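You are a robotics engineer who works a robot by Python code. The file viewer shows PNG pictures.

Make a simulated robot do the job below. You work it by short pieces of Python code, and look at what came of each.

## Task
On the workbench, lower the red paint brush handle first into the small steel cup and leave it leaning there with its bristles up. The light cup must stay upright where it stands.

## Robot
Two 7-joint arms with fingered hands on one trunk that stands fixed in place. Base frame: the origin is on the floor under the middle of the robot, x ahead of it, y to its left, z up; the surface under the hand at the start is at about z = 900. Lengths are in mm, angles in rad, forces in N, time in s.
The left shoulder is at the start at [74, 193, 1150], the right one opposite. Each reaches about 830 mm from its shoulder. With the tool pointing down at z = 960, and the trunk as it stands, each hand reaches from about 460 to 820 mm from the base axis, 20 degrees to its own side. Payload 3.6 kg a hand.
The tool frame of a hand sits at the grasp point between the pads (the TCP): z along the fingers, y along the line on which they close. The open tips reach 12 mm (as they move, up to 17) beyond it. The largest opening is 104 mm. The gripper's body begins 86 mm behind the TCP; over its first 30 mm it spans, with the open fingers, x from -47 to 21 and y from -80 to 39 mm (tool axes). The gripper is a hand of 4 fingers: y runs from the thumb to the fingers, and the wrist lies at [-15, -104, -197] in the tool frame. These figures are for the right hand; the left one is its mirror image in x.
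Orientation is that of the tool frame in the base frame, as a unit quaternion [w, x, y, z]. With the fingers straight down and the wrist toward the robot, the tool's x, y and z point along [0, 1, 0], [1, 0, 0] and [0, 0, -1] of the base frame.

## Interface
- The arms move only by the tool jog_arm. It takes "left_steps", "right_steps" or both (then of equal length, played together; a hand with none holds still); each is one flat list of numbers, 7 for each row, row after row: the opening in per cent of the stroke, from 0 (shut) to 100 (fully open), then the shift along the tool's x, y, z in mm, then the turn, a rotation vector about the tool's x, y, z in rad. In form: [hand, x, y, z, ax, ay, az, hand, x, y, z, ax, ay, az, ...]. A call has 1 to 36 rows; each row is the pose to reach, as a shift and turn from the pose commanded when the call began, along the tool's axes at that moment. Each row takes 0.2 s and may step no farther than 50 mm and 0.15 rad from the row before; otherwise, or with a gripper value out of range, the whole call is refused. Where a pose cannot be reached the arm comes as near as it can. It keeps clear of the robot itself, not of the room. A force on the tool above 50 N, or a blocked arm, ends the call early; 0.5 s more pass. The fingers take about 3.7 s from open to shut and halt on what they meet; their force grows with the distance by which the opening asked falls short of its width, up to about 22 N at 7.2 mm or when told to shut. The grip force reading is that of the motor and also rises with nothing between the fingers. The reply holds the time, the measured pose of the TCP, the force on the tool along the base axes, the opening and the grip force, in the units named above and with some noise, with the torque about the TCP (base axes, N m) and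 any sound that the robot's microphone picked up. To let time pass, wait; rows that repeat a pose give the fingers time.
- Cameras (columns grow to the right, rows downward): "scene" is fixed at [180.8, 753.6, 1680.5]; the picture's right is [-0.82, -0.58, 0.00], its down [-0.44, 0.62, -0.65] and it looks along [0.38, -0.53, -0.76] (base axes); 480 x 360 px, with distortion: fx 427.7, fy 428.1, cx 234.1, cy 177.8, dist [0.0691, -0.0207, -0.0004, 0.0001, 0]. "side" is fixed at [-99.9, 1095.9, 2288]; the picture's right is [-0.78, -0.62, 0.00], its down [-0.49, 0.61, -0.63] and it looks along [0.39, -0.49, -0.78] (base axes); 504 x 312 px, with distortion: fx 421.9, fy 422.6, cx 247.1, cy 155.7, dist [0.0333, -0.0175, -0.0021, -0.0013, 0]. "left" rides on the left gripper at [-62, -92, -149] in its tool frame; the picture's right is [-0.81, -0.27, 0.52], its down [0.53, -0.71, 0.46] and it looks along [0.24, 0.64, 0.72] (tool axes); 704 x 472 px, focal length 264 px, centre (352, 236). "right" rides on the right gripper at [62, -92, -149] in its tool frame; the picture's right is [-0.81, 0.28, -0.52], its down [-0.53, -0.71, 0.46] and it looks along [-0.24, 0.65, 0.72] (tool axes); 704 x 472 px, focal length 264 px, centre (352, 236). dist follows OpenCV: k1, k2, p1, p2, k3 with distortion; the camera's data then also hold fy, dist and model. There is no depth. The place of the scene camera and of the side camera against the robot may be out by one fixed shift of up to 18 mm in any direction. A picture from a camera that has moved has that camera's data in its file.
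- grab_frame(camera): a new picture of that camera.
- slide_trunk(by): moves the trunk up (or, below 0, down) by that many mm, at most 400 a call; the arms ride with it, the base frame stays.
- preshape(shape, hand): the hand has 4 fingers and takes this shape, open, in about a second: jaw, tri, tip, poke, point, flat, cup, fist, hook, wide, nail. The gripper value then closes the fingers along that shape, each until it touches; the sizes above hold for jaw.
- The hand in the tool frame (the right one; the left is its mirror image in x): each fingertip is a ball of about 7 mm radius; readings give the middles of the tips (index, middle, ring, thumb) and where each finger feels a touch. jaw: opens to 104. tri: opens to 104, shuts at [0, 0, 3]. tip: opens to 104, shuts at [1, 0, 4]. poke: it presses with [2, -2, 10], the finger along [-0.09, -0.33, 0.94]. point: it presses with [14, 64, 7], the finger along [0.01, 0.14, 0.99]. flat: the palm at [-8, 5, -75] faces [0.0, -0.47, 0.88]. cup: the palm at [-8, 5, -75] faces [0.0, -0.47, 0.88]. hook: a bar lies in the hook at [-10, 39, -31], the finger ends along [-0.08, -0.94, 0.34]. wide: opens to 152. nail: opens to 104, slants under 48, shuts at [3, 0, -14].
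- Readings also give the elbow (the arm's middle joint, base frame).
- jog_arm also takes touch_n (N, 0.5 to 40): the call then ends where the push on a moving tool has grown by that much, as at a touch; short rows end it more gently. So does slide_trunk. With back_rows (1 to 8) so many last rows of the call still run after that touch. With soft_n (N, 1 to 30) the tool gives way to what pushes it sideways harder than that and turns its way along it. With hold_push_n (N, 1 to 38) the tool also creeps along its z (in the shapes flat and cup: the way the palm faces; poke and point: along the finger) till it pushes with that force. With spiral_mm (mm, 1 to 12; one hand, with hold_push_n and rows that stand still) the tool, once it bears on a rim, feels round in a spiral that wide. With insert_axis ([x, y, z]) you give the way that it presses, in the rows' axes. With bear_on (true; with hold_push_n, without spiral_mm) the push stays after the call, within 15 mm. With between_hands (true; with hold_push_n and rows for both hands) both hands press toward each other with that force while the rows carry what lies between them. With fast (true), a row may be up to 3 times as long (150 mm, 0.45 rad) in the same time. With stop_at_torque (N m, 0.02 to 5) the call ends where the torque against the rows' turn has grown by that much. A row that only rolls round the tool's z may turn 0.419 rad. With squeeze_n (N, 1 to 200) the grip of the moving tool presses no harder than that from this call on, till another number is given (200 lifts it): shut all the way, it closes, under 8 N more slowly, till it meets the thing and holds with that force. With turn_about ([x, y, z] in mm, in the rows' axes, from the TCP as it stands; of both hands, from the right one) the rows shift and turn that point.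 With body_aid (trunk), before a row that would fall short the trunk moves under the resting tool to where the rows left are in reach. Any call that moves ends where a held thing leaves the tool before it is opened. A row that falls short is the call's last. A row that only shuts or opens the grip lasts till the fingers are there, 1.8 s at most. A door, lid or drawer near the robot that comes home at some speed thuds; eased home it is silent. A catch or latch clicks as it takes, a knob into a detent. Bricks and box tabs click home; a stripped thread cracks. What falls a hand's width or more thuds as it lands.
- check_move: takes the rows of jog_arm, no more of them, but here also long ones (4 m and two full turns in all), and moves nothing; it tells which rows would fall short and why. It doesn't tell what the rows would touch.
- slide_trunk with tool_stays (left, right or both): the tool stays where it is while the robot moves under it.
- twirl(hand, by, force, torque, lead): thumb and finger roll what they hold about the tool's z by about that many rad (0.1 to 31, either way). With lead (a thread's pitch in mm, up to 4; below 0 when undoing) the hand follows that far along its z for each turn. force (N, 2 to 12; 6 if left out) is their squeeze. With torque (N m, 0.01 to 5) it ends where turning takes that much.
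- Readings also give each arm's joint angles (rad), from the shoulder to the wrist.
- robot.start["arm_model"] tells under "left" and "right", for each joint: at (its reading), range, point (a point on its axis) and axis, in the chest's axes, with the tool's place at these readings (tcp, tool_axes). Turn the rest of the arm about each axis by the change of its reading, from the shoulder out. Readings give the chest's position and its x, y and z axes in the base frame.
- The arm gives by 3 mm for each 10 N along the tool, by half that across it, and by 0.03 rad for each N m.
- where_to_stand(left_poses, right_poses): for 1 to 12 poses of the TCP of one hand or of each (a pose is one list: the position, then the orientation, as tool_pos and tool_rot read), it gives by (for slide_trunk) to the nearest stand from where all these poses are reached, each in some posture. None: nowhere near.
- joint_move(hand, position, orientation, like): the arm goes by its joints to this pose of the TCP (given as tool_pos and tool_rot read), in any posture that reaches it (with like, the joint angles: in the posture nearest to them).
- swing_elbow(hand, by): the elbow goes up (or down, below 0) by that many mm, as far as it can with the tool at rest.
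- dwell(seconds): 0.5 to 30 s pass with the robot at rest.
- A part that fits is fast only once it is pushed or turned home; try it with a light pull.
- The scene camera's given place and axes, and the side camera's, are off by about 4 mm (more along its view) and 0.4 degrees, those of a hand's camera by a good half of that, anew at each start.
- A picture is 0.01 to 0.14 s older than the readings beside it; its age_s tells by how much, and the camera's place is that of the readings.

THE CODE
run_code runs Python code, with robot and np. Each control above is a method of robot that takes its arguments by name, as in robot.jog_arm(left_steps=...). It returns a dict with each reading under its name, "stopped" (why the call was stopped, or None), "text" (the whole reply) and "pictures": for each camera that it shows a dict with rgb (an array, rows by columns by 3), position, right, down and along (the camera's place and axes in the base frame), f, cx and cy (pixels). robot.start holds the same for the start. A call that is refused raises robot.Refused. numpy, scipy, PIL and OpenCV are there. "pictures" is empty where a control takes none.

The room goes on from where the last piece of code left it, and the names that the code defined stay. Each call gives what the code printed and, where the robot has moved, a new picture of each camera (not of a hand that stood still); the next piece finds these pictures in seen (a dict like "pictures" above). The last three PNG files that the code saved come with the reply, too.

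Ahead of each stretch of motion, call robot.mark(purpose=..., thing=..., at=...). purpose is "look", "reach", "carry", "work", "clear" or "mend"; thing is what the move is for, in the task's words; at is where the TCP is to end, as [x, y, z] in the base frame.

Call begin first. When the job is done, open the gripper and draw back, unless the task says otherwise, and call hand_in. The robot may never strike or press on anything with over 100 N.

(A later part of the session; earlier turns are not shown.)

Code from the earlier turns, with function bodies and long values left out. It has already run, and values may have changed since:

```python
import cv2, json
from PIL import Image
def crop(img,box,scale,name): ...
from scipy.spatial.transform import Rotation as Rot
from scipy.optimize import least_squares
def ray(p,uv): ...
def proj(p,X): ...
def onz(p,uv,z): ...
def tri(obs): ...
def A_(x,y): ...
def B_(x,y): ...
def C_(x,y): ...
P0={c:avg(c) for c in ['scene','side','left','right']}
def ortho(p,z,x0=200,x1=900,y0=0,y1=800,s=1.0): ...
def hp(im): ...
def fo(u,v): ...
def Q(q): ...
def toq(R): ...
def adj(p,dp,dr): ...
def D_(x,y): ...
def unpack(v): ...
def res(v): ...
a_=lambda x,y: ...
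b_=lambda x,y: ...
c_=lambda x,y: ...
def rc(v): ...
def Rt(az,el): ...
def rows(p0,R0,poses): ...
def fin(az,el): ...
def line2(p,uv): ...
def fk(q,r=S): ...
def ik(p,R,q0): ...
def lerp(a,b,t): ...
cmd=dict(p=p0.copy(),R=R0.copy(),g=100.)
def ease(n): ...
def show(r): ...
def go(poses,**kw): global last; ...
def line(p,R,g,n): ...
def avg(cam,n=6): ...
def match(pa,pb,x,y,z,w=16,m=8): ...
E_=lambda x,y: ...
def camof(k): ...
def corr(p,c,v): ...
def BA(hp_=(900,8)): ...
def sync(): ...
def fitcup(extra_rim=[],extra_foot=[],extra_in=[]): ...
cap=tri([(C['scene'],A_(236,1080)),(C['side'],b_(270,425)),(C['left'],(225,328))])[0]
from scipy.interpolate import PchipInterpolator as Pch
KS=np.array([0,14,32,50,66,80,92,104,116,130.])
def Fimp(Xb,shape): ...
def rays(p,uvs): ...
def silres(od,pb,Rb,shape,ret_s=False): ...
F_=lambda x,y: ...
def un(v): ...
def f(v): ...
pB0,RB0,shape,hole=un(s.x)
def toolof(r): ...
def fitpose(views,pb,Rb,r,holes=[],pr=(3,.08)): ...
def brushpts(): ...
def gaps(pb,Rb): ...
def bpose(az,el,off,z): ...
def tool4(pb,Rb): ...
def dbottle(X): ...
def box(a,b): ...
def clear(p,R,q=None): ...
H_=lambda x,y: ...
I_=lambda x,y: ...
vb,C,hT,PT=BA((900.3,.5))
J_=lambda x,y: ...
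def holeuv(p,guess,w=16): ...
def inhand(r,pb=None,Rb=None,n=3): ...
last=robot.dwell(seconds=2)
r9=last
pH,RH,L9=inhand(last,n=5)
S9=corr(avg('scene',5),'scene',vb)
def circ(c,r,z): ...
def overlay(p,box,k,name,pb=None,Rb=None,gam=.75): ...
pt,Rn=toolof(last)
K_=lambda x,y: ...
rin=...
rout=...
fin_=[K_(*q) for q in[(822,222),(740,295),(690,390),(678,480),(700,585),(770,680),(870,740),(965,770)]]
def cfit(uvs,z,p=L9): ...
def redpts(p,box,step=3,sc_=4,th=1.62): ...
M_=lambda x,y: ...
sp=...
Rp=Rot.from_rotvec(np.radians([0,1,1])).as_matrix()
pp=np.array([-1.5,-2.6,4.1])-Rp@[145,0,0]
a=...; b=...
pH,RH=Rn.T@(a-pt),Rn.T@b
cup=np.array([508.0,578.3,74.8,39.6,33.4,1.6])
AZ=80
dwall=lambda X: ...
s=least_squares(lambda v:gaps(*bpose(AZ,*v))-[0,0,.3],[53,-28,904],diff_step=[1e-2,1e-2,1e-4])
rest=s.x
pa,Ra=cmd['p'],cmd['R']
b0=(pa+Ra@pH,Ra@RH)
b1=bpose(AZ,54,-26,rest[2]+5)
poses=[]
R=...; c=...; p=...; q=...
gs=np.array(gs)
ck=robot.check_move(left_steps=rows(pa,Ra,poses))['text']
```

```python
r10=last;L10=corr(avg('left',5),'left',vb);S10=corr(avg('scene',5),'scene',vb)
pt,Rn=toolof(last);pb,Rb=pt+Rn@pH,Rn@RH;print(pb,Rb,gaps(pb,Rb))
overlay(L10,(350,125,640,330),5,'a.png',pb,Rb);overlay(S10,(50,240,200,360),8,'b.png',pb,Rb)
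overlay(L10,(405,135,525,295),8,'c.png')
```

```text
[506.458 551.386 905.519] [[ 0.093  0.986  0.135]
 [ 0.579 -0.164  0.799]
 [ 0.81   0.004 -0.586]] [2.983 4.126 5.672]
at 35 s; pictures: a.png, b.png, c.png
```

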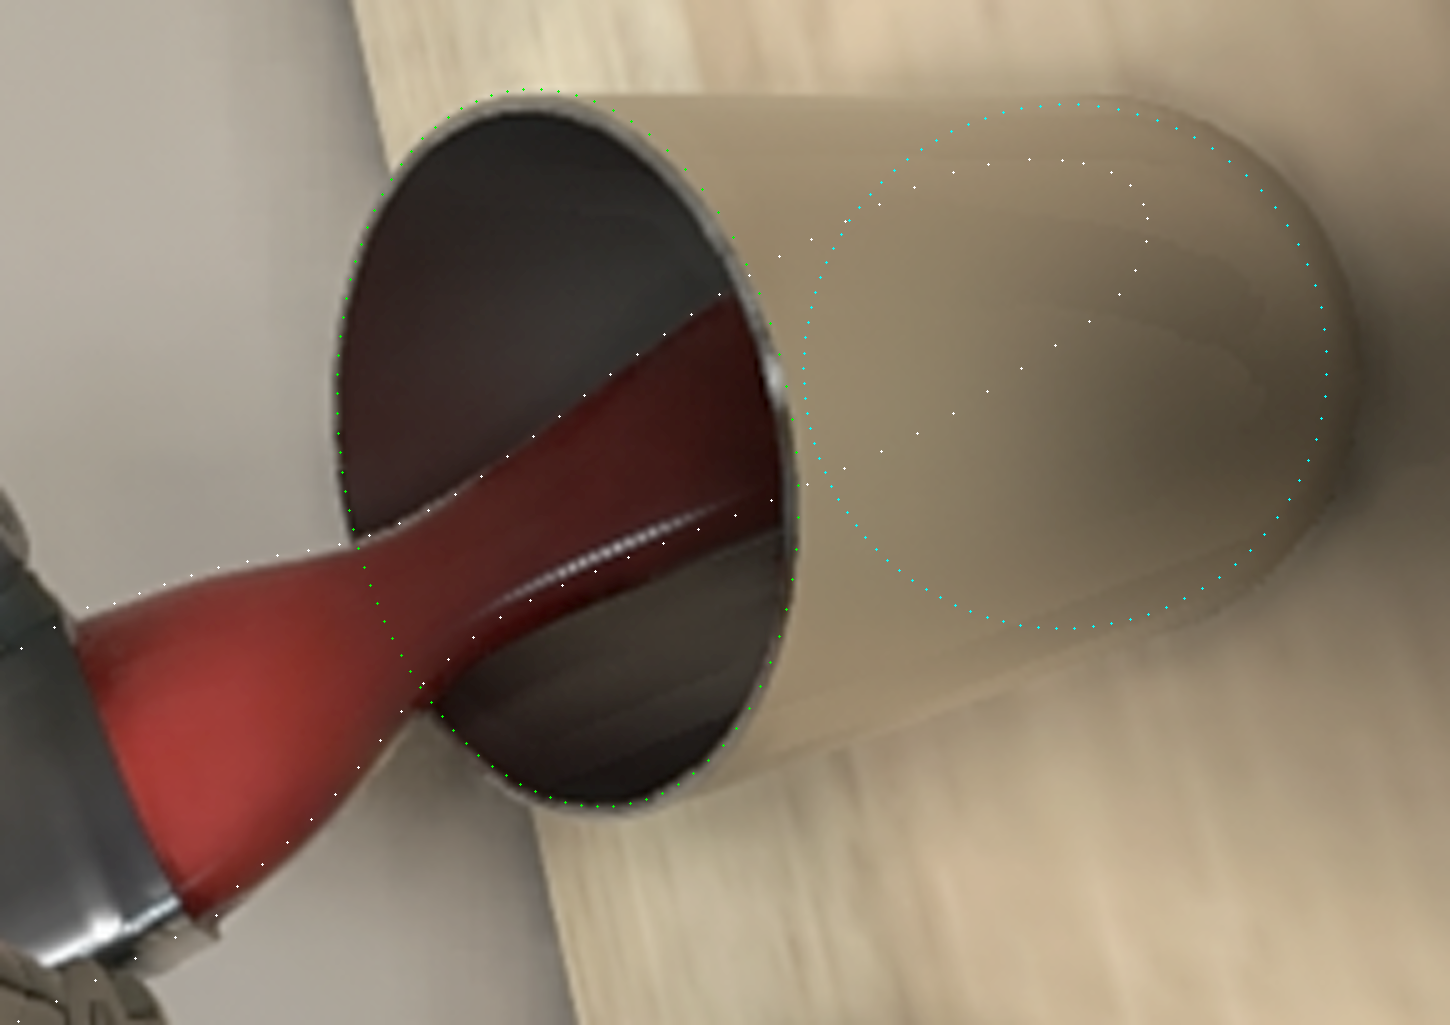

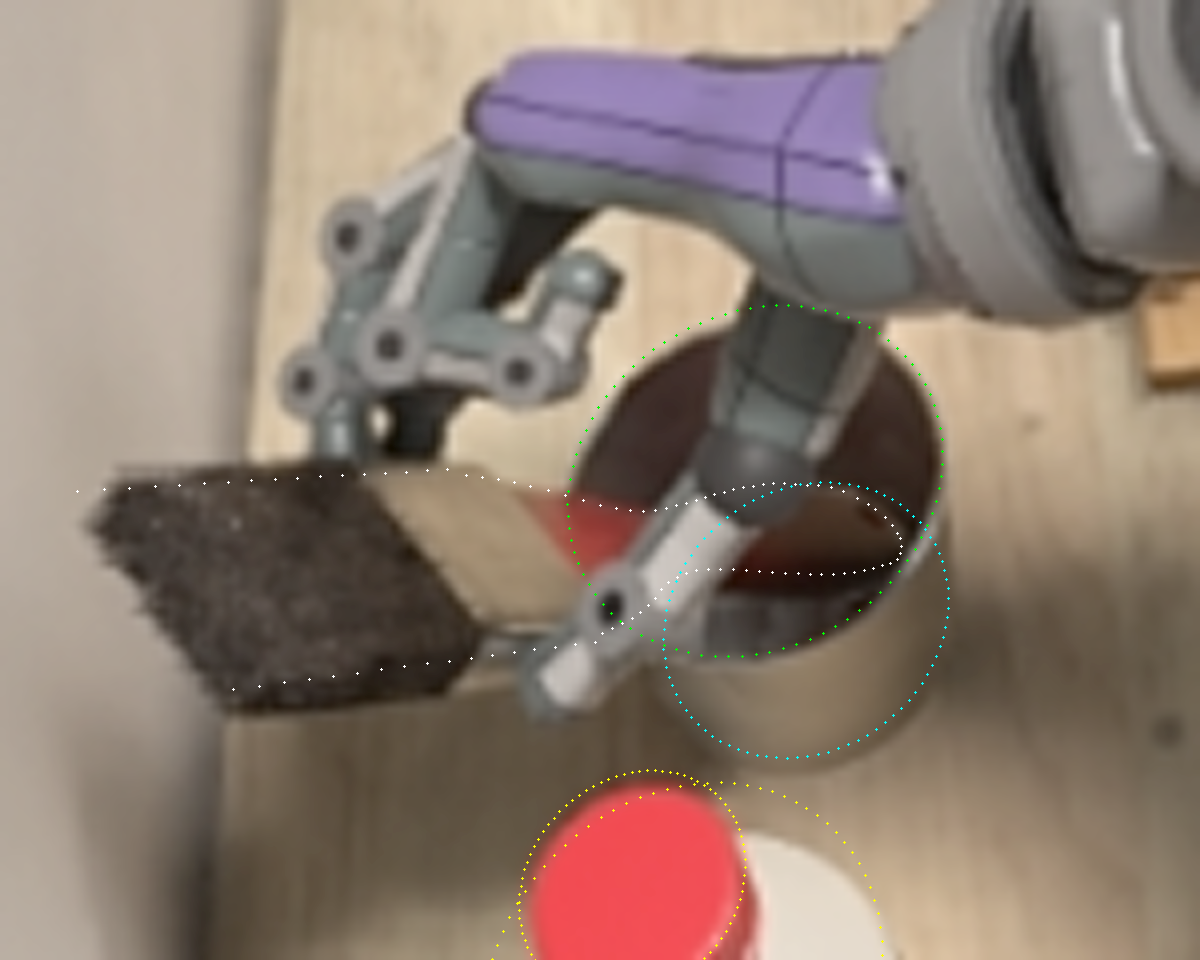

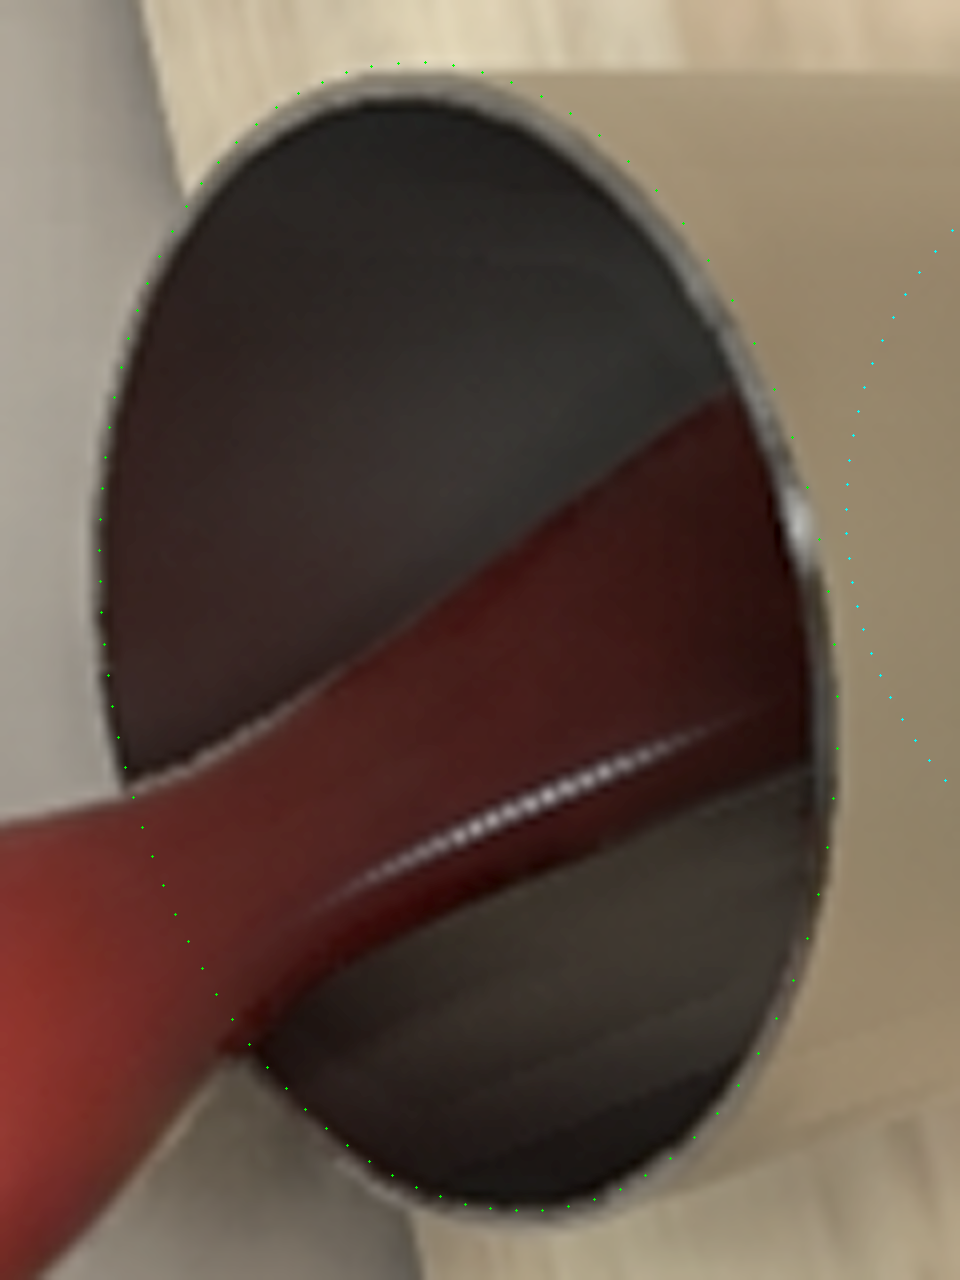

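```python
def camR(p):
    U,_,Vt=np.linalg.svd(np.c_[p['right'],p['down'],p['along']]);return U@Vt
p9,R9=toolof(r9);camT=(R9.T@(L9['position']-p9),R9.T@camR(L9))
def rigid(p,r):
    pt,Rn=toolof(r);q=dict(p);q['position']=pt+Rn@camT[0];M=Rn@camT[1];q['right'],q['down'],q['along']=M.T;return q
L10r=rigid(L10,r10)
N_=lambda x,y:(405+x/8-.5,135+y/8-.5)
ri10=[N_(*q) for q in[(128,760),(108,560),(135,360),(200,210),(300,122),(400,98),(520,125),(640,225),(730,370),(795,560),(812,760),(795,930),(720,1100),(620,1185),(520,1207),(400,1178),(300,1098)]]
for z in(974,975,976):print(z,cfit(ri10,z,L10r))
c10=cfit(ri10,975,L10r)[0];cup[:2]=c10[:2]
s=least_squares(lambda v:gaps(*bpose(AZ,*v))-[0.2,.8,1.0],[51,-30,904],diff_step=[1e-2,1e-2,1e-4]);tg=s.x;print(tg,gaps(pb,Rb))
sync();p,R=tool4(*bpose(AZ,*tg));print(p-cmd['p'])
robot.mark(purpose='carry',thing='red paint brush',at=list(map(float,p)))
r=go(line(p,R,0,8),touch_n=2.5);show(r);print(p,np.array(toq(R)))
r11=last;L11=rigid(avg('left',4),last);pt,Rn=toolof(last);pb,Rb=pt+Rn@pH,Rn@RH;print(pb,np.degrees(np.arcsin(Rb[2,0])),gaps(pb,Rb))
overlay(L11,(350,125,640,330),5,'a.png',pb,Rb)
```

```text
974 (array([510.249, 578.09 ,  38.756]), np.float64(0.25323282407681297))
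975 (array([509.125, 577.153,  38.332]), np.float64(0.25045910561701507))
976 (array([508.001, 576.215,  37.907]), np.float64(0.24768538715722038))
[ 50.25  -30.637 902.916] [2.983 5.346 5.171]
[ 0.012  3.312 -8.509]
stopped None t 37.1
  left_tool_pos [519.1, 637.0, 1019.1]
  left_tool_rot [-0.274, 0.691, 0.586, 0.321]
  left_contact_force [-0.9, 0.8, 0.4]
  left_moment [0.03, 0.0, 0.03]
  left_opening 44.8
  left_grip_force 8.0
  left_shape tri
  left_fingertips [[-8.7, 28.4, 3.6], [8.3, 28.1, 3.7], [25.0, -3.9, -65.8], [-0.3, -33.1, 2.4]]
  left_touch [[-9.2, 23.2, 4.5], [9.0, 21.9, 3.7], None, [-0.1, -28.4, 2.8]]
  left_joint angles [0.433, 1.642, 0.035, 1.632, 0.791, -0.817, -0.038]
  left_elbow [103.1, 505.9, 1171.7]
  left joints allow a turn about the tool's z of [2.094, -3.491]
  chest position [56.1, 0.8, 1160.1]
[ 520.012  636.712 1018.891] [-0.274  0.69   0.589  0.32 ]
[502.379 547.579 902.959] 50.35508800478313 [0.248 1.012 0.715]
at 37 s; pictures: scene, left, side, a.png
```

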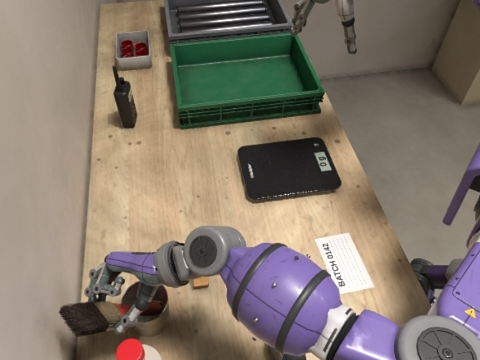

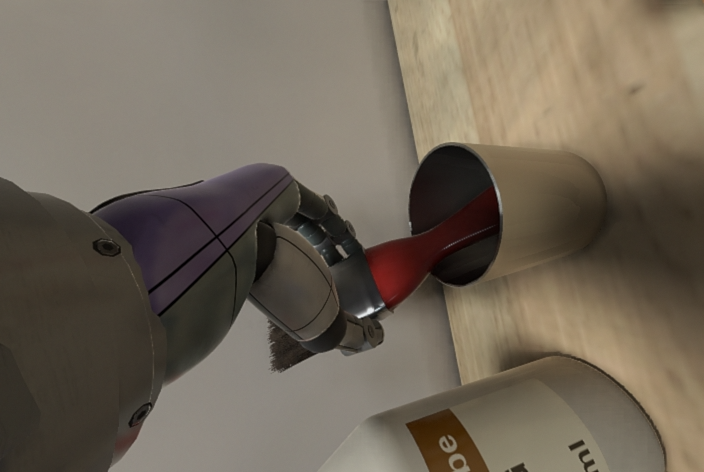

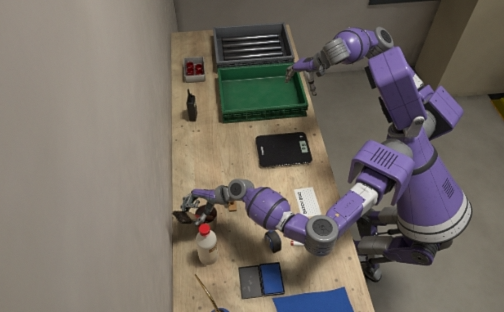

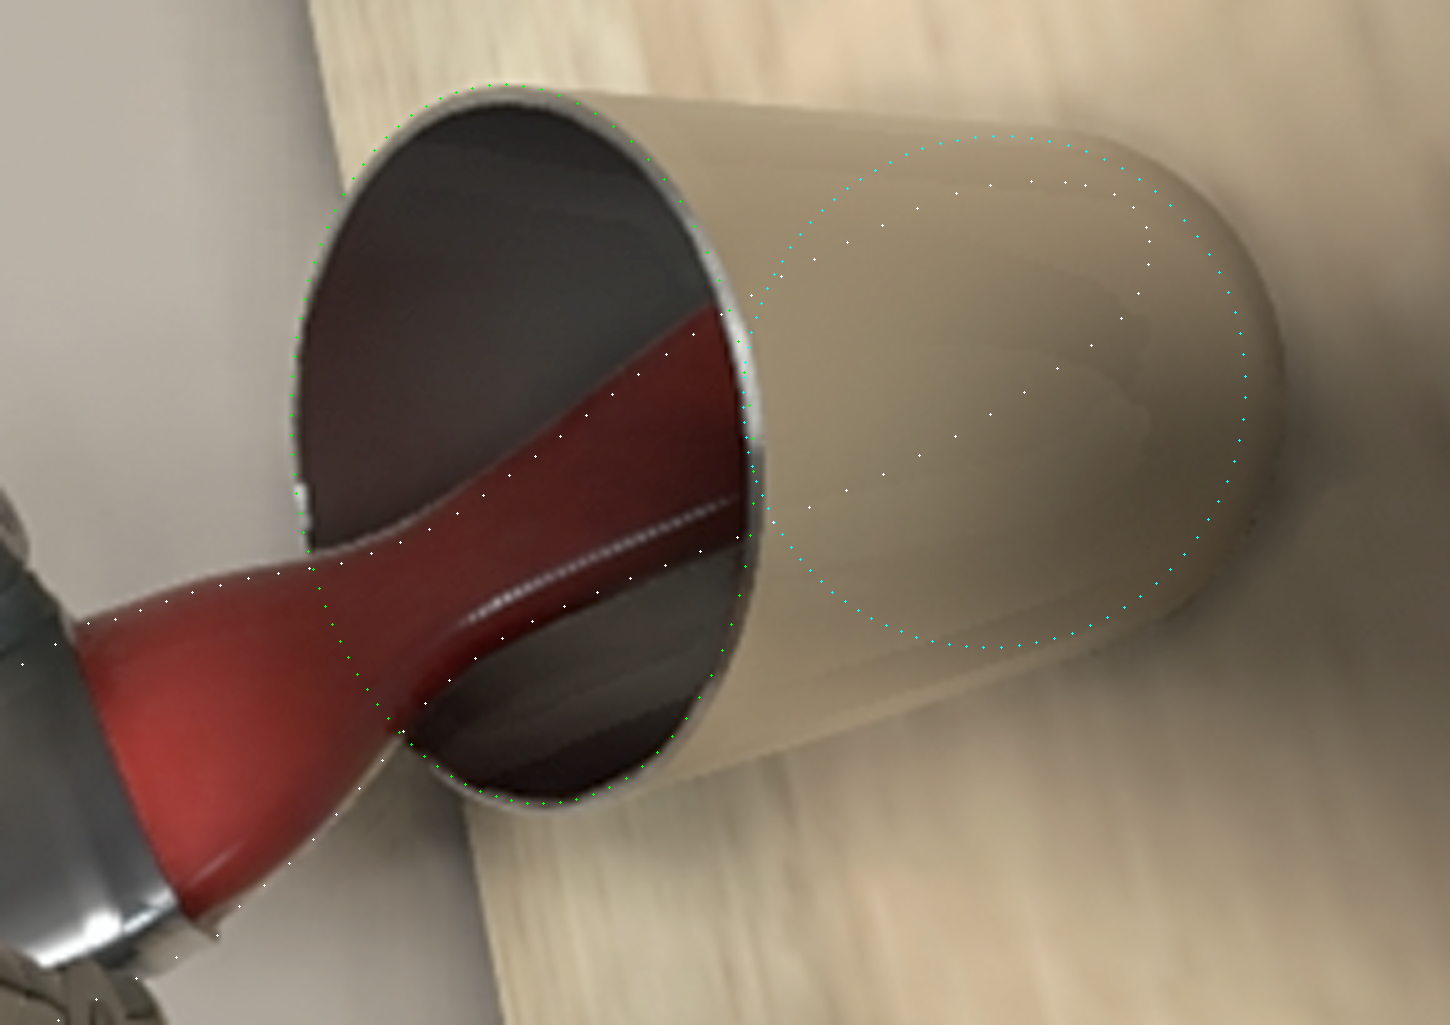

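```python
S11=corr(avg('scene',6),'scene',vb)
def shift(a,b,box,m=5,ch=None):
    f=lambda im:(im[...,0].astype(np.float32)/(im.astype(np.float32).sum(2)+6)) if ch else cv2.cvtColor(im,cv2.COLOR_RGB2GRAY).astype(np.float32)
    A=f(a['rgb'])[box[1]:box[3],box[0]:box[2]];B_=f(b['rgb'])[box[1]-m:box[3]+m,box[0]-m:box[2]+m]
    A=cv2.resize(A,None,fx=8,fy=8,interpolation=cv2.INTER_CUBIC);B_=cv2.resize(B_,None,fx=8,fy=8,interpolation=cv2.INTER_CUBIC)
    R=cv2.matchTemplate(B_,A,cv2.TM_CCOEFF_NORMED);i,j=np.unravel_index(R.argmax(),R.shape);return j/8-m,i/8-m,round(float(R.max()),3)
print('bristles',shift(L10,L11,(262,335,305,380)),shift(L9,L10,(262,335,305,380)))
print('handle',shift(L10,L11,(455,195,490,255),ch=1),'shoulder',shift(L10,L11,(360,235,405,315),ch=1))
print('cup',shift(S10,S11,(140,312,172,337)),shift(P0['scene'],S11,(140,312,172,337)),shift(P0['scene'],S10,(140,312,172,337)))
def big(p,box,k,g=.7): return (255*(cv2.resize(p['rgb'][box[1]:box[3],box[0]:box[2]],None,fx=k,fy=k,interpolation=cv2.INTER_CUBIC)/255.)**g).astype(np.uint8)
Image.fromarray(np.hstack([big(p,(110,270,180,345),8) for p in(P0['scene'],S10,S11)])).save('a.png')
O_=lambda x,y:(350+x/5-.5,125+y/5-.5)
ri11=[O_(*q) for q in[(312,540),(300,420),(315,290),(360,185),(430,122),(505,103),(590,130),(670,215),(722,330),(748,490),(735,620),(690,720),(620,780),(550,798),(480,785),(420,745)]]
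for z in(974,975,976):print(z,cfit(ri11,z,L11))
overlay(S11,(40,240,200,360),8,'b.png',pb,Rb)
print(clear(pt,Rn,np.array(last['left_joint angles'])))
```

```text
bristles (np.float64(-0.125), np.float64(0.0), 0.994) (np.float64(-0.125), np.float64(-0.125), 0.993)
handle (np.float64(-2.0), np.float64(0.875), 0.969) shoulder (np.float64(-0.25), np.float64(0.25), 0.997)
cup (np.float64(-0.375), np.float64(0.375), 0.895) (np.float64(-5.0), np.float64(5.0), -0.0) (np.float64(-5.0), np.float64(5.0), 0.026)
974 (array([509.314, 578.225,  38.781]), np.float64(0.3490174444581954))
975 (array([508.203, 577.396,  38.367]), np.float64(0.3452912599802828))
976 (array([507.092, 576.567,  37.953]), np.float64(0.3415650755024113))
{'thumb': (18, 89), 'thbase': (18, 110), 'fing': (93, 25), 'body': (43, 83), 'cam': (109, 226), 'wrist': (51, 136), 'brush': (44, 14), 'fore': (95, 194)}
at 37 s; pictures: a.png, b.png
```

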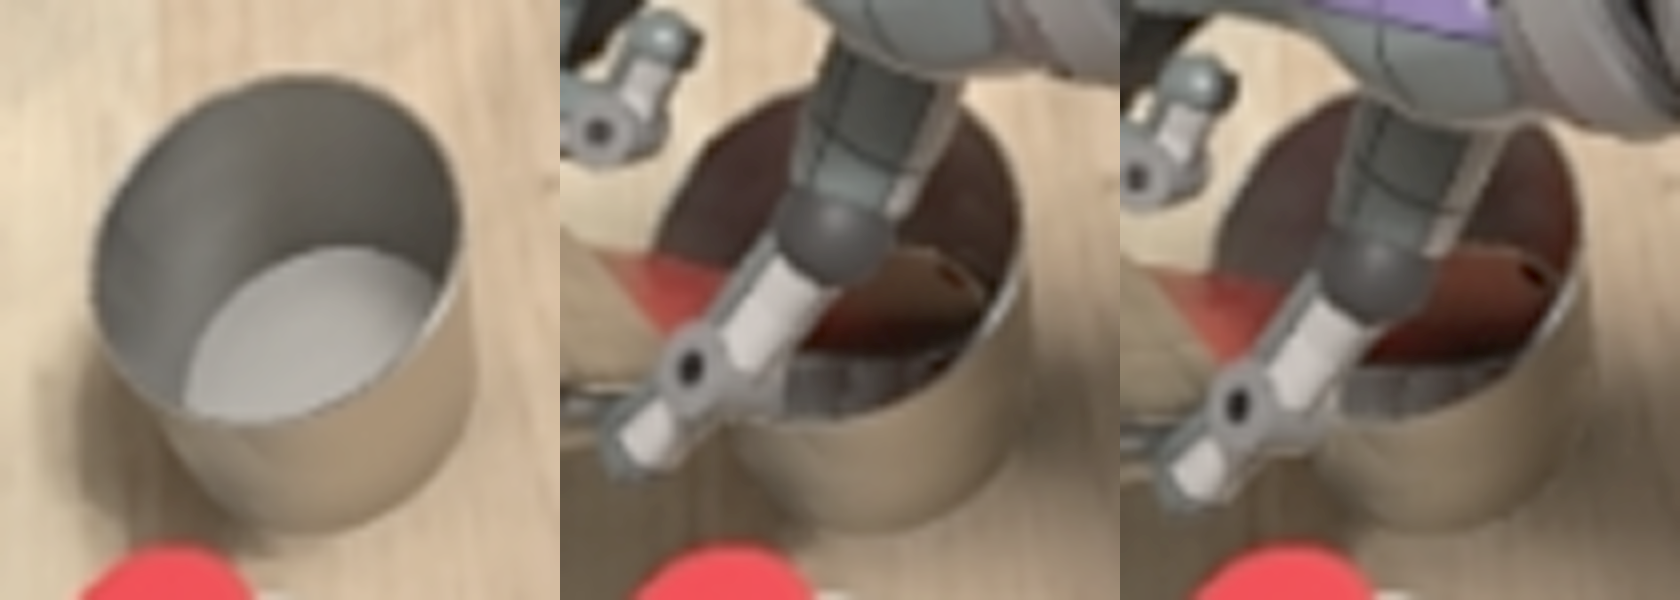

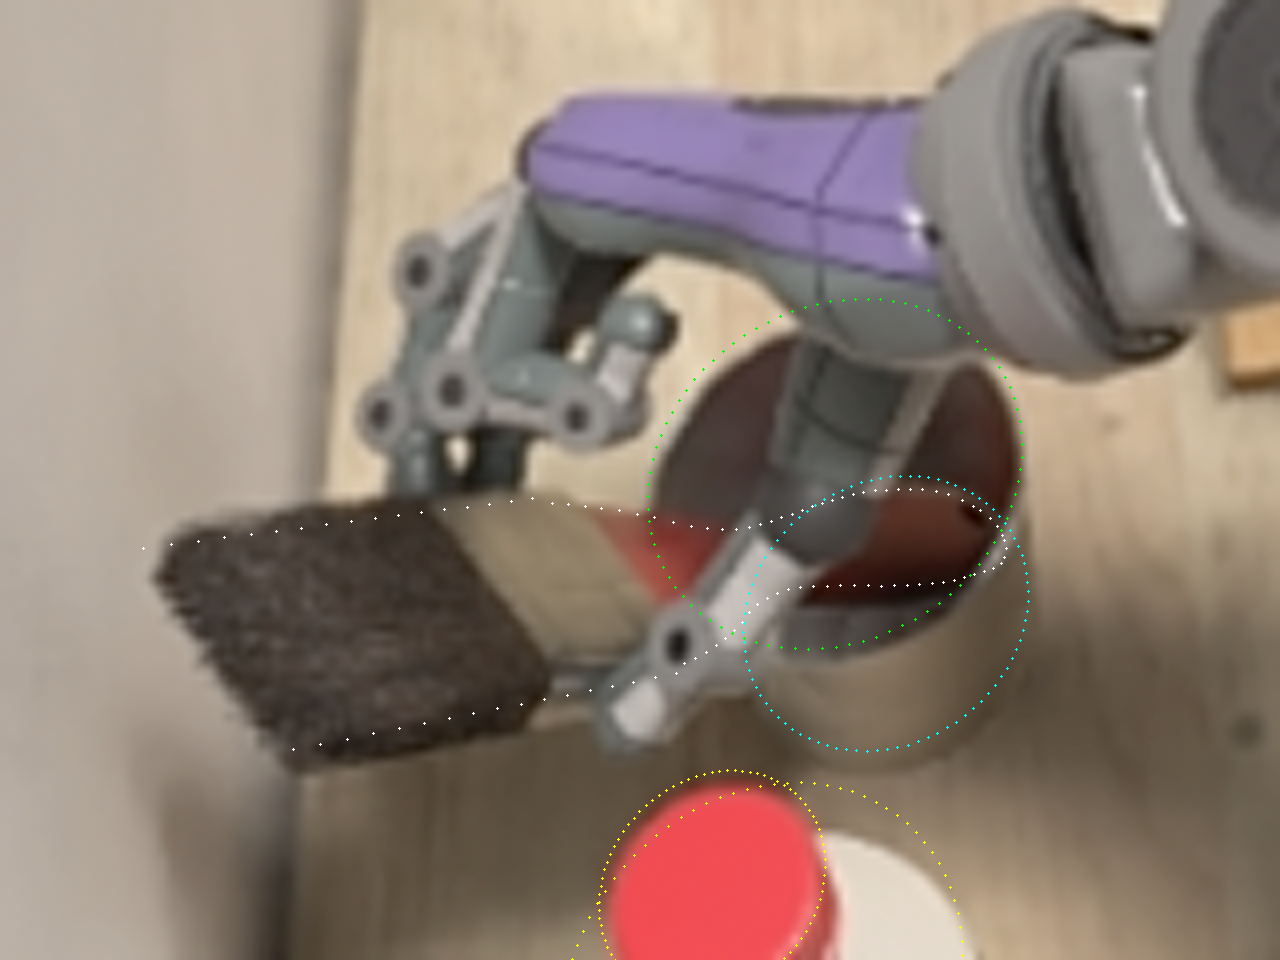

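```python
sync();ax=(cmd['R']@RH)[:,0]
robot.mark(purpose='carry',thing='red paint brush',at=list(map(float,cmd['p']-2*ax)))
r=go([(0,cmd['p']-.5*i*ax,cmd['R']) for i in range(1,6)],touch_n=1.5);show(r)
r12=last;L12=rigid(avg('left',4),last);S12=corr(avg('scene',6),'scene',vb);pt,Rn=toolof(last);pb,Rb=pt+Rn@pH,Rn@RH;print(pb,np.degrees(np.arcsin(Rb[2,0])),gaps(pb,Rb))
print('bristles',shift(L11,L12,(262,335,305,380)),'shoulder',shift(L11,L12,(360,235,405,315),ch=1),'cup',shift(S11,S12,(140,312,172,337)),shift(S11,S12,(160,290,172,310)))
overlay(L12,(350,125,640,330),5,'a.png',pb,Rb)
Image.fromarray(np.hstack([big(p,(110,270,180,345),8) for p in(P0['scene'],S11,S12)])).save('b.png')
```

```text
stopped stopped in row 4 (left hand): the force on the tool changed by as much as was asked; the commanded pose now lies on the row's line, as far along as the tool got t 38.5
  left_tool_pos [518.8, 635.3, 1020.8]
  left_tool_rot [-0.274, 0.691, 0.586, 0.321]
  left_contact_force [-0.2, 0.6, 0.9]
  left_moment [0.05, -0.06, -0.02]
  left_opening 45.3
  left_grip_force 7.9
  left_shape tri
  left_fingertips [[-8.7, 28.4, 3.6], [8.3, 28.1, 3.7], [25.0, -3.9, -65.8], [-0.3, -33.1, 2.4]]
  left_touch [[-9.6, 22.8, 4.0], [8.8, 23.1, 4.1], None, [0.0, -27.6, 2.8]]
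  left_joint angles [0.431, 1.641, 0.038, 1.634, 0.789, -0.82, -0.038]
  left_elbow [103.1, 505.9, 1171.7]
  left joints allow a turn about the tool's z of [2.094, -3.491]
  chest position [56.1, 0.8, 1160.1]
[502.079 545.879 904.659] 50.35508800478313 [ 1.948 -0.558  3.109]
bristles (np.float64(-0.625), np.float64(0.125), 0.991) shoulder (np.float64(0.0), np.float64(0.0), 0.999) cup (np.float64(0.125), np.float64(-0.125), 0.973) (np.float64(0.125), np.float64(-0.375), 0.999)
at 38 s; pictures: scene, side, a.png, b.png
```

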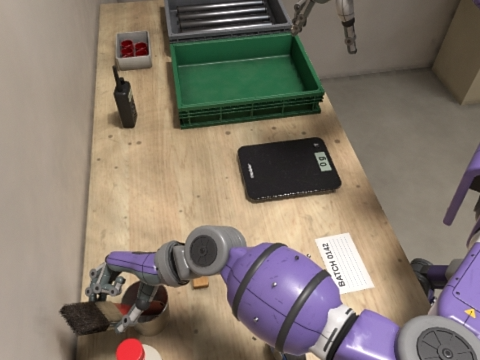

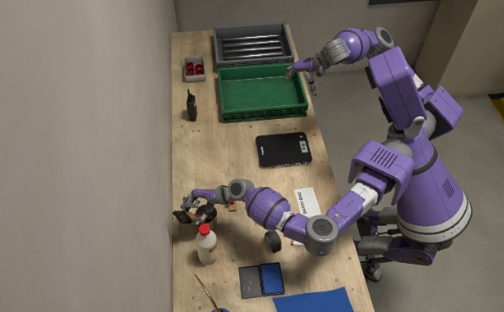

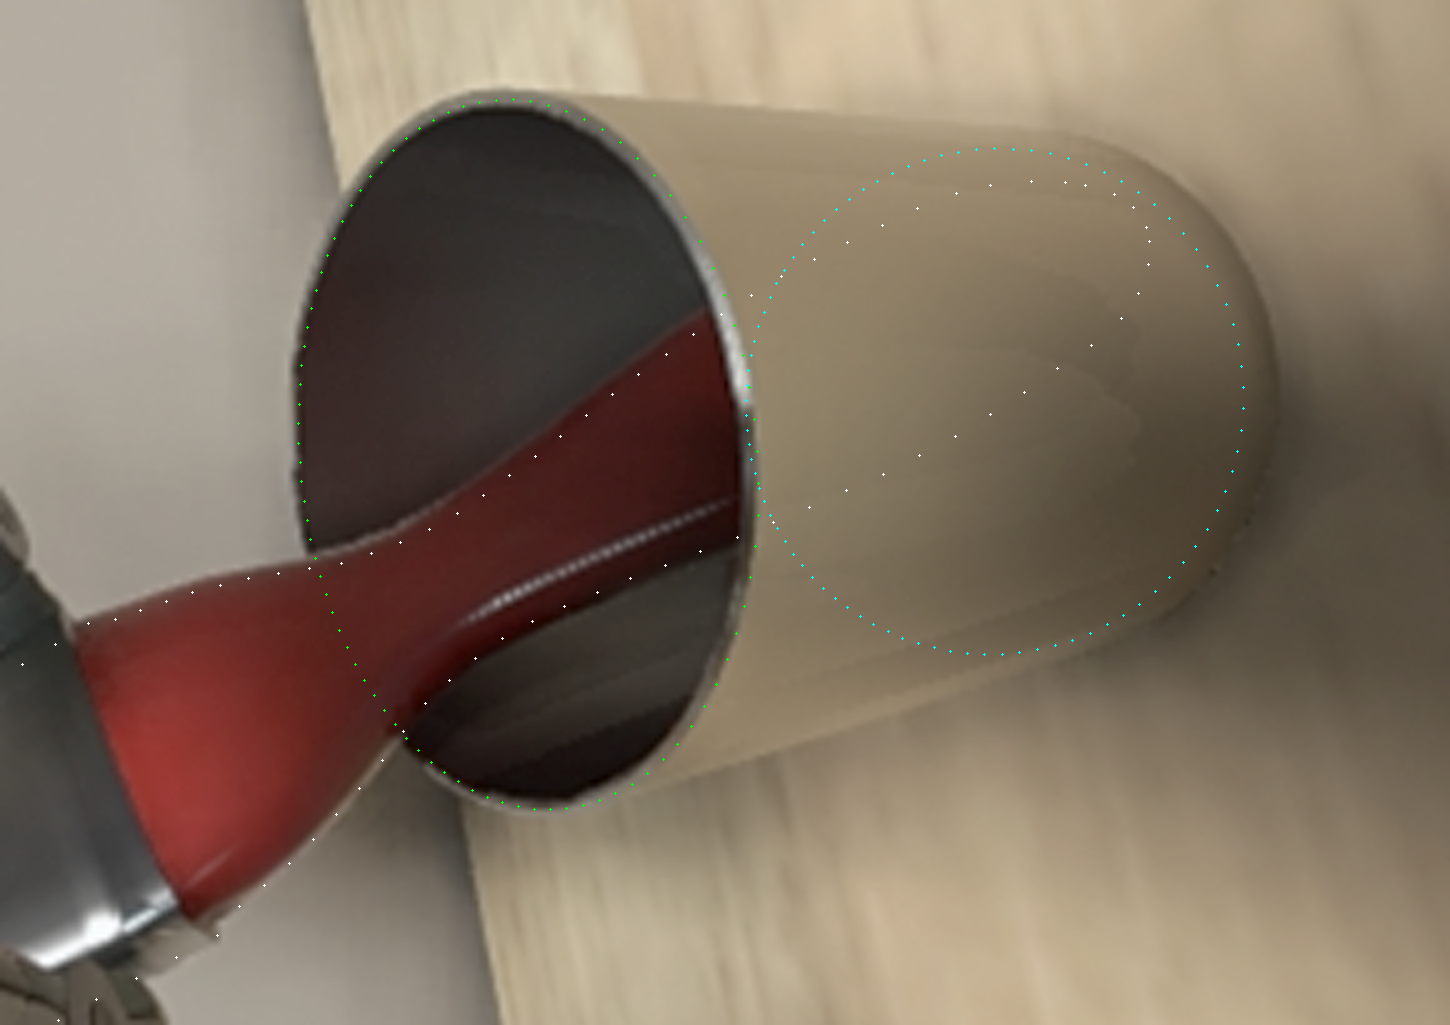

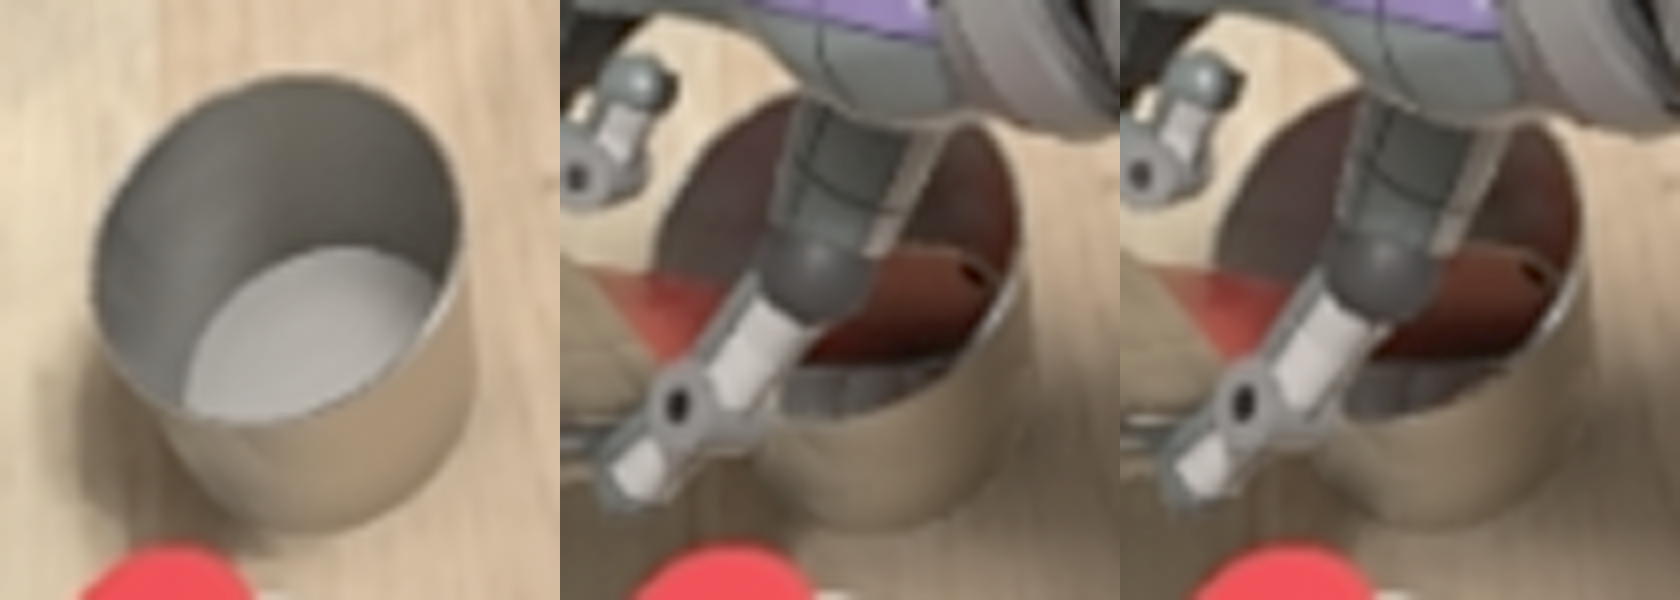

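```python
sync()
robot.mark(purpose='clear',thing='red paint brush',at=list(map(float,cmd['p'])))
r=go([(g,cmd['p'],cmd['R']) for g in(47,50.5,56,63)]);show(r);print(r['text'][-200:])
L13=rigid(avg('left',2),last);S13=corr(avg('scene',3),'scene',vb)
Image.fromarray(np.vstack([big(p,(240,125,640,400),3) for p in(L12,L13)])).save('a.png')
Image.fromarray(np.vstack([big(p,(40,260,190,355),8) for p in(S12,S13)])).save('b.png')
```

```text
stopped None t 40.2
  left_tool_pos [518.9, 635.3, 1020.5]
  left_tool_rot [-0.274, 0.691, 0.586, 0.321]
  left_contact_force [0.3, 0.3, 0.1]
  left_mean force [-0.05, 0.11, 0.45]
  left_moment [0.02, 0.02, 0.0]
  left_opening 64.8
  left_grip_force 0.1
  left_shape tri
  left_fingertips [[-9.2, 40.4, 3.8], [8.7, 38.9, 4.3], [24.9, -7.2, -55.6], [-0.1, -41.5, 3.0]]
  left_joint angles [0.431, 1.641, 0.038, 1.635, 0.789, -0.82, -0.037]
  left_elbow [103.1, 505.9, 1171.7]
  left joints allow a turn about the tool's z of [2.094, -3.491]
  chest position [56.2, 0.9, 1160.1]
rn about the tool's z of: [2.094, -3.491]
trunk travel left (down, up): [-384.0, 152.0]
chest position: [56.2, 0.9, 1160.1]
chest axes: [[0.8705, 0.0, -0.4922], [0.0, 1.0, 0.0], [0.4922, 0.0, 0.8705]]
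at 40 s; pictures: scene, left, side, a.png, b.png
```

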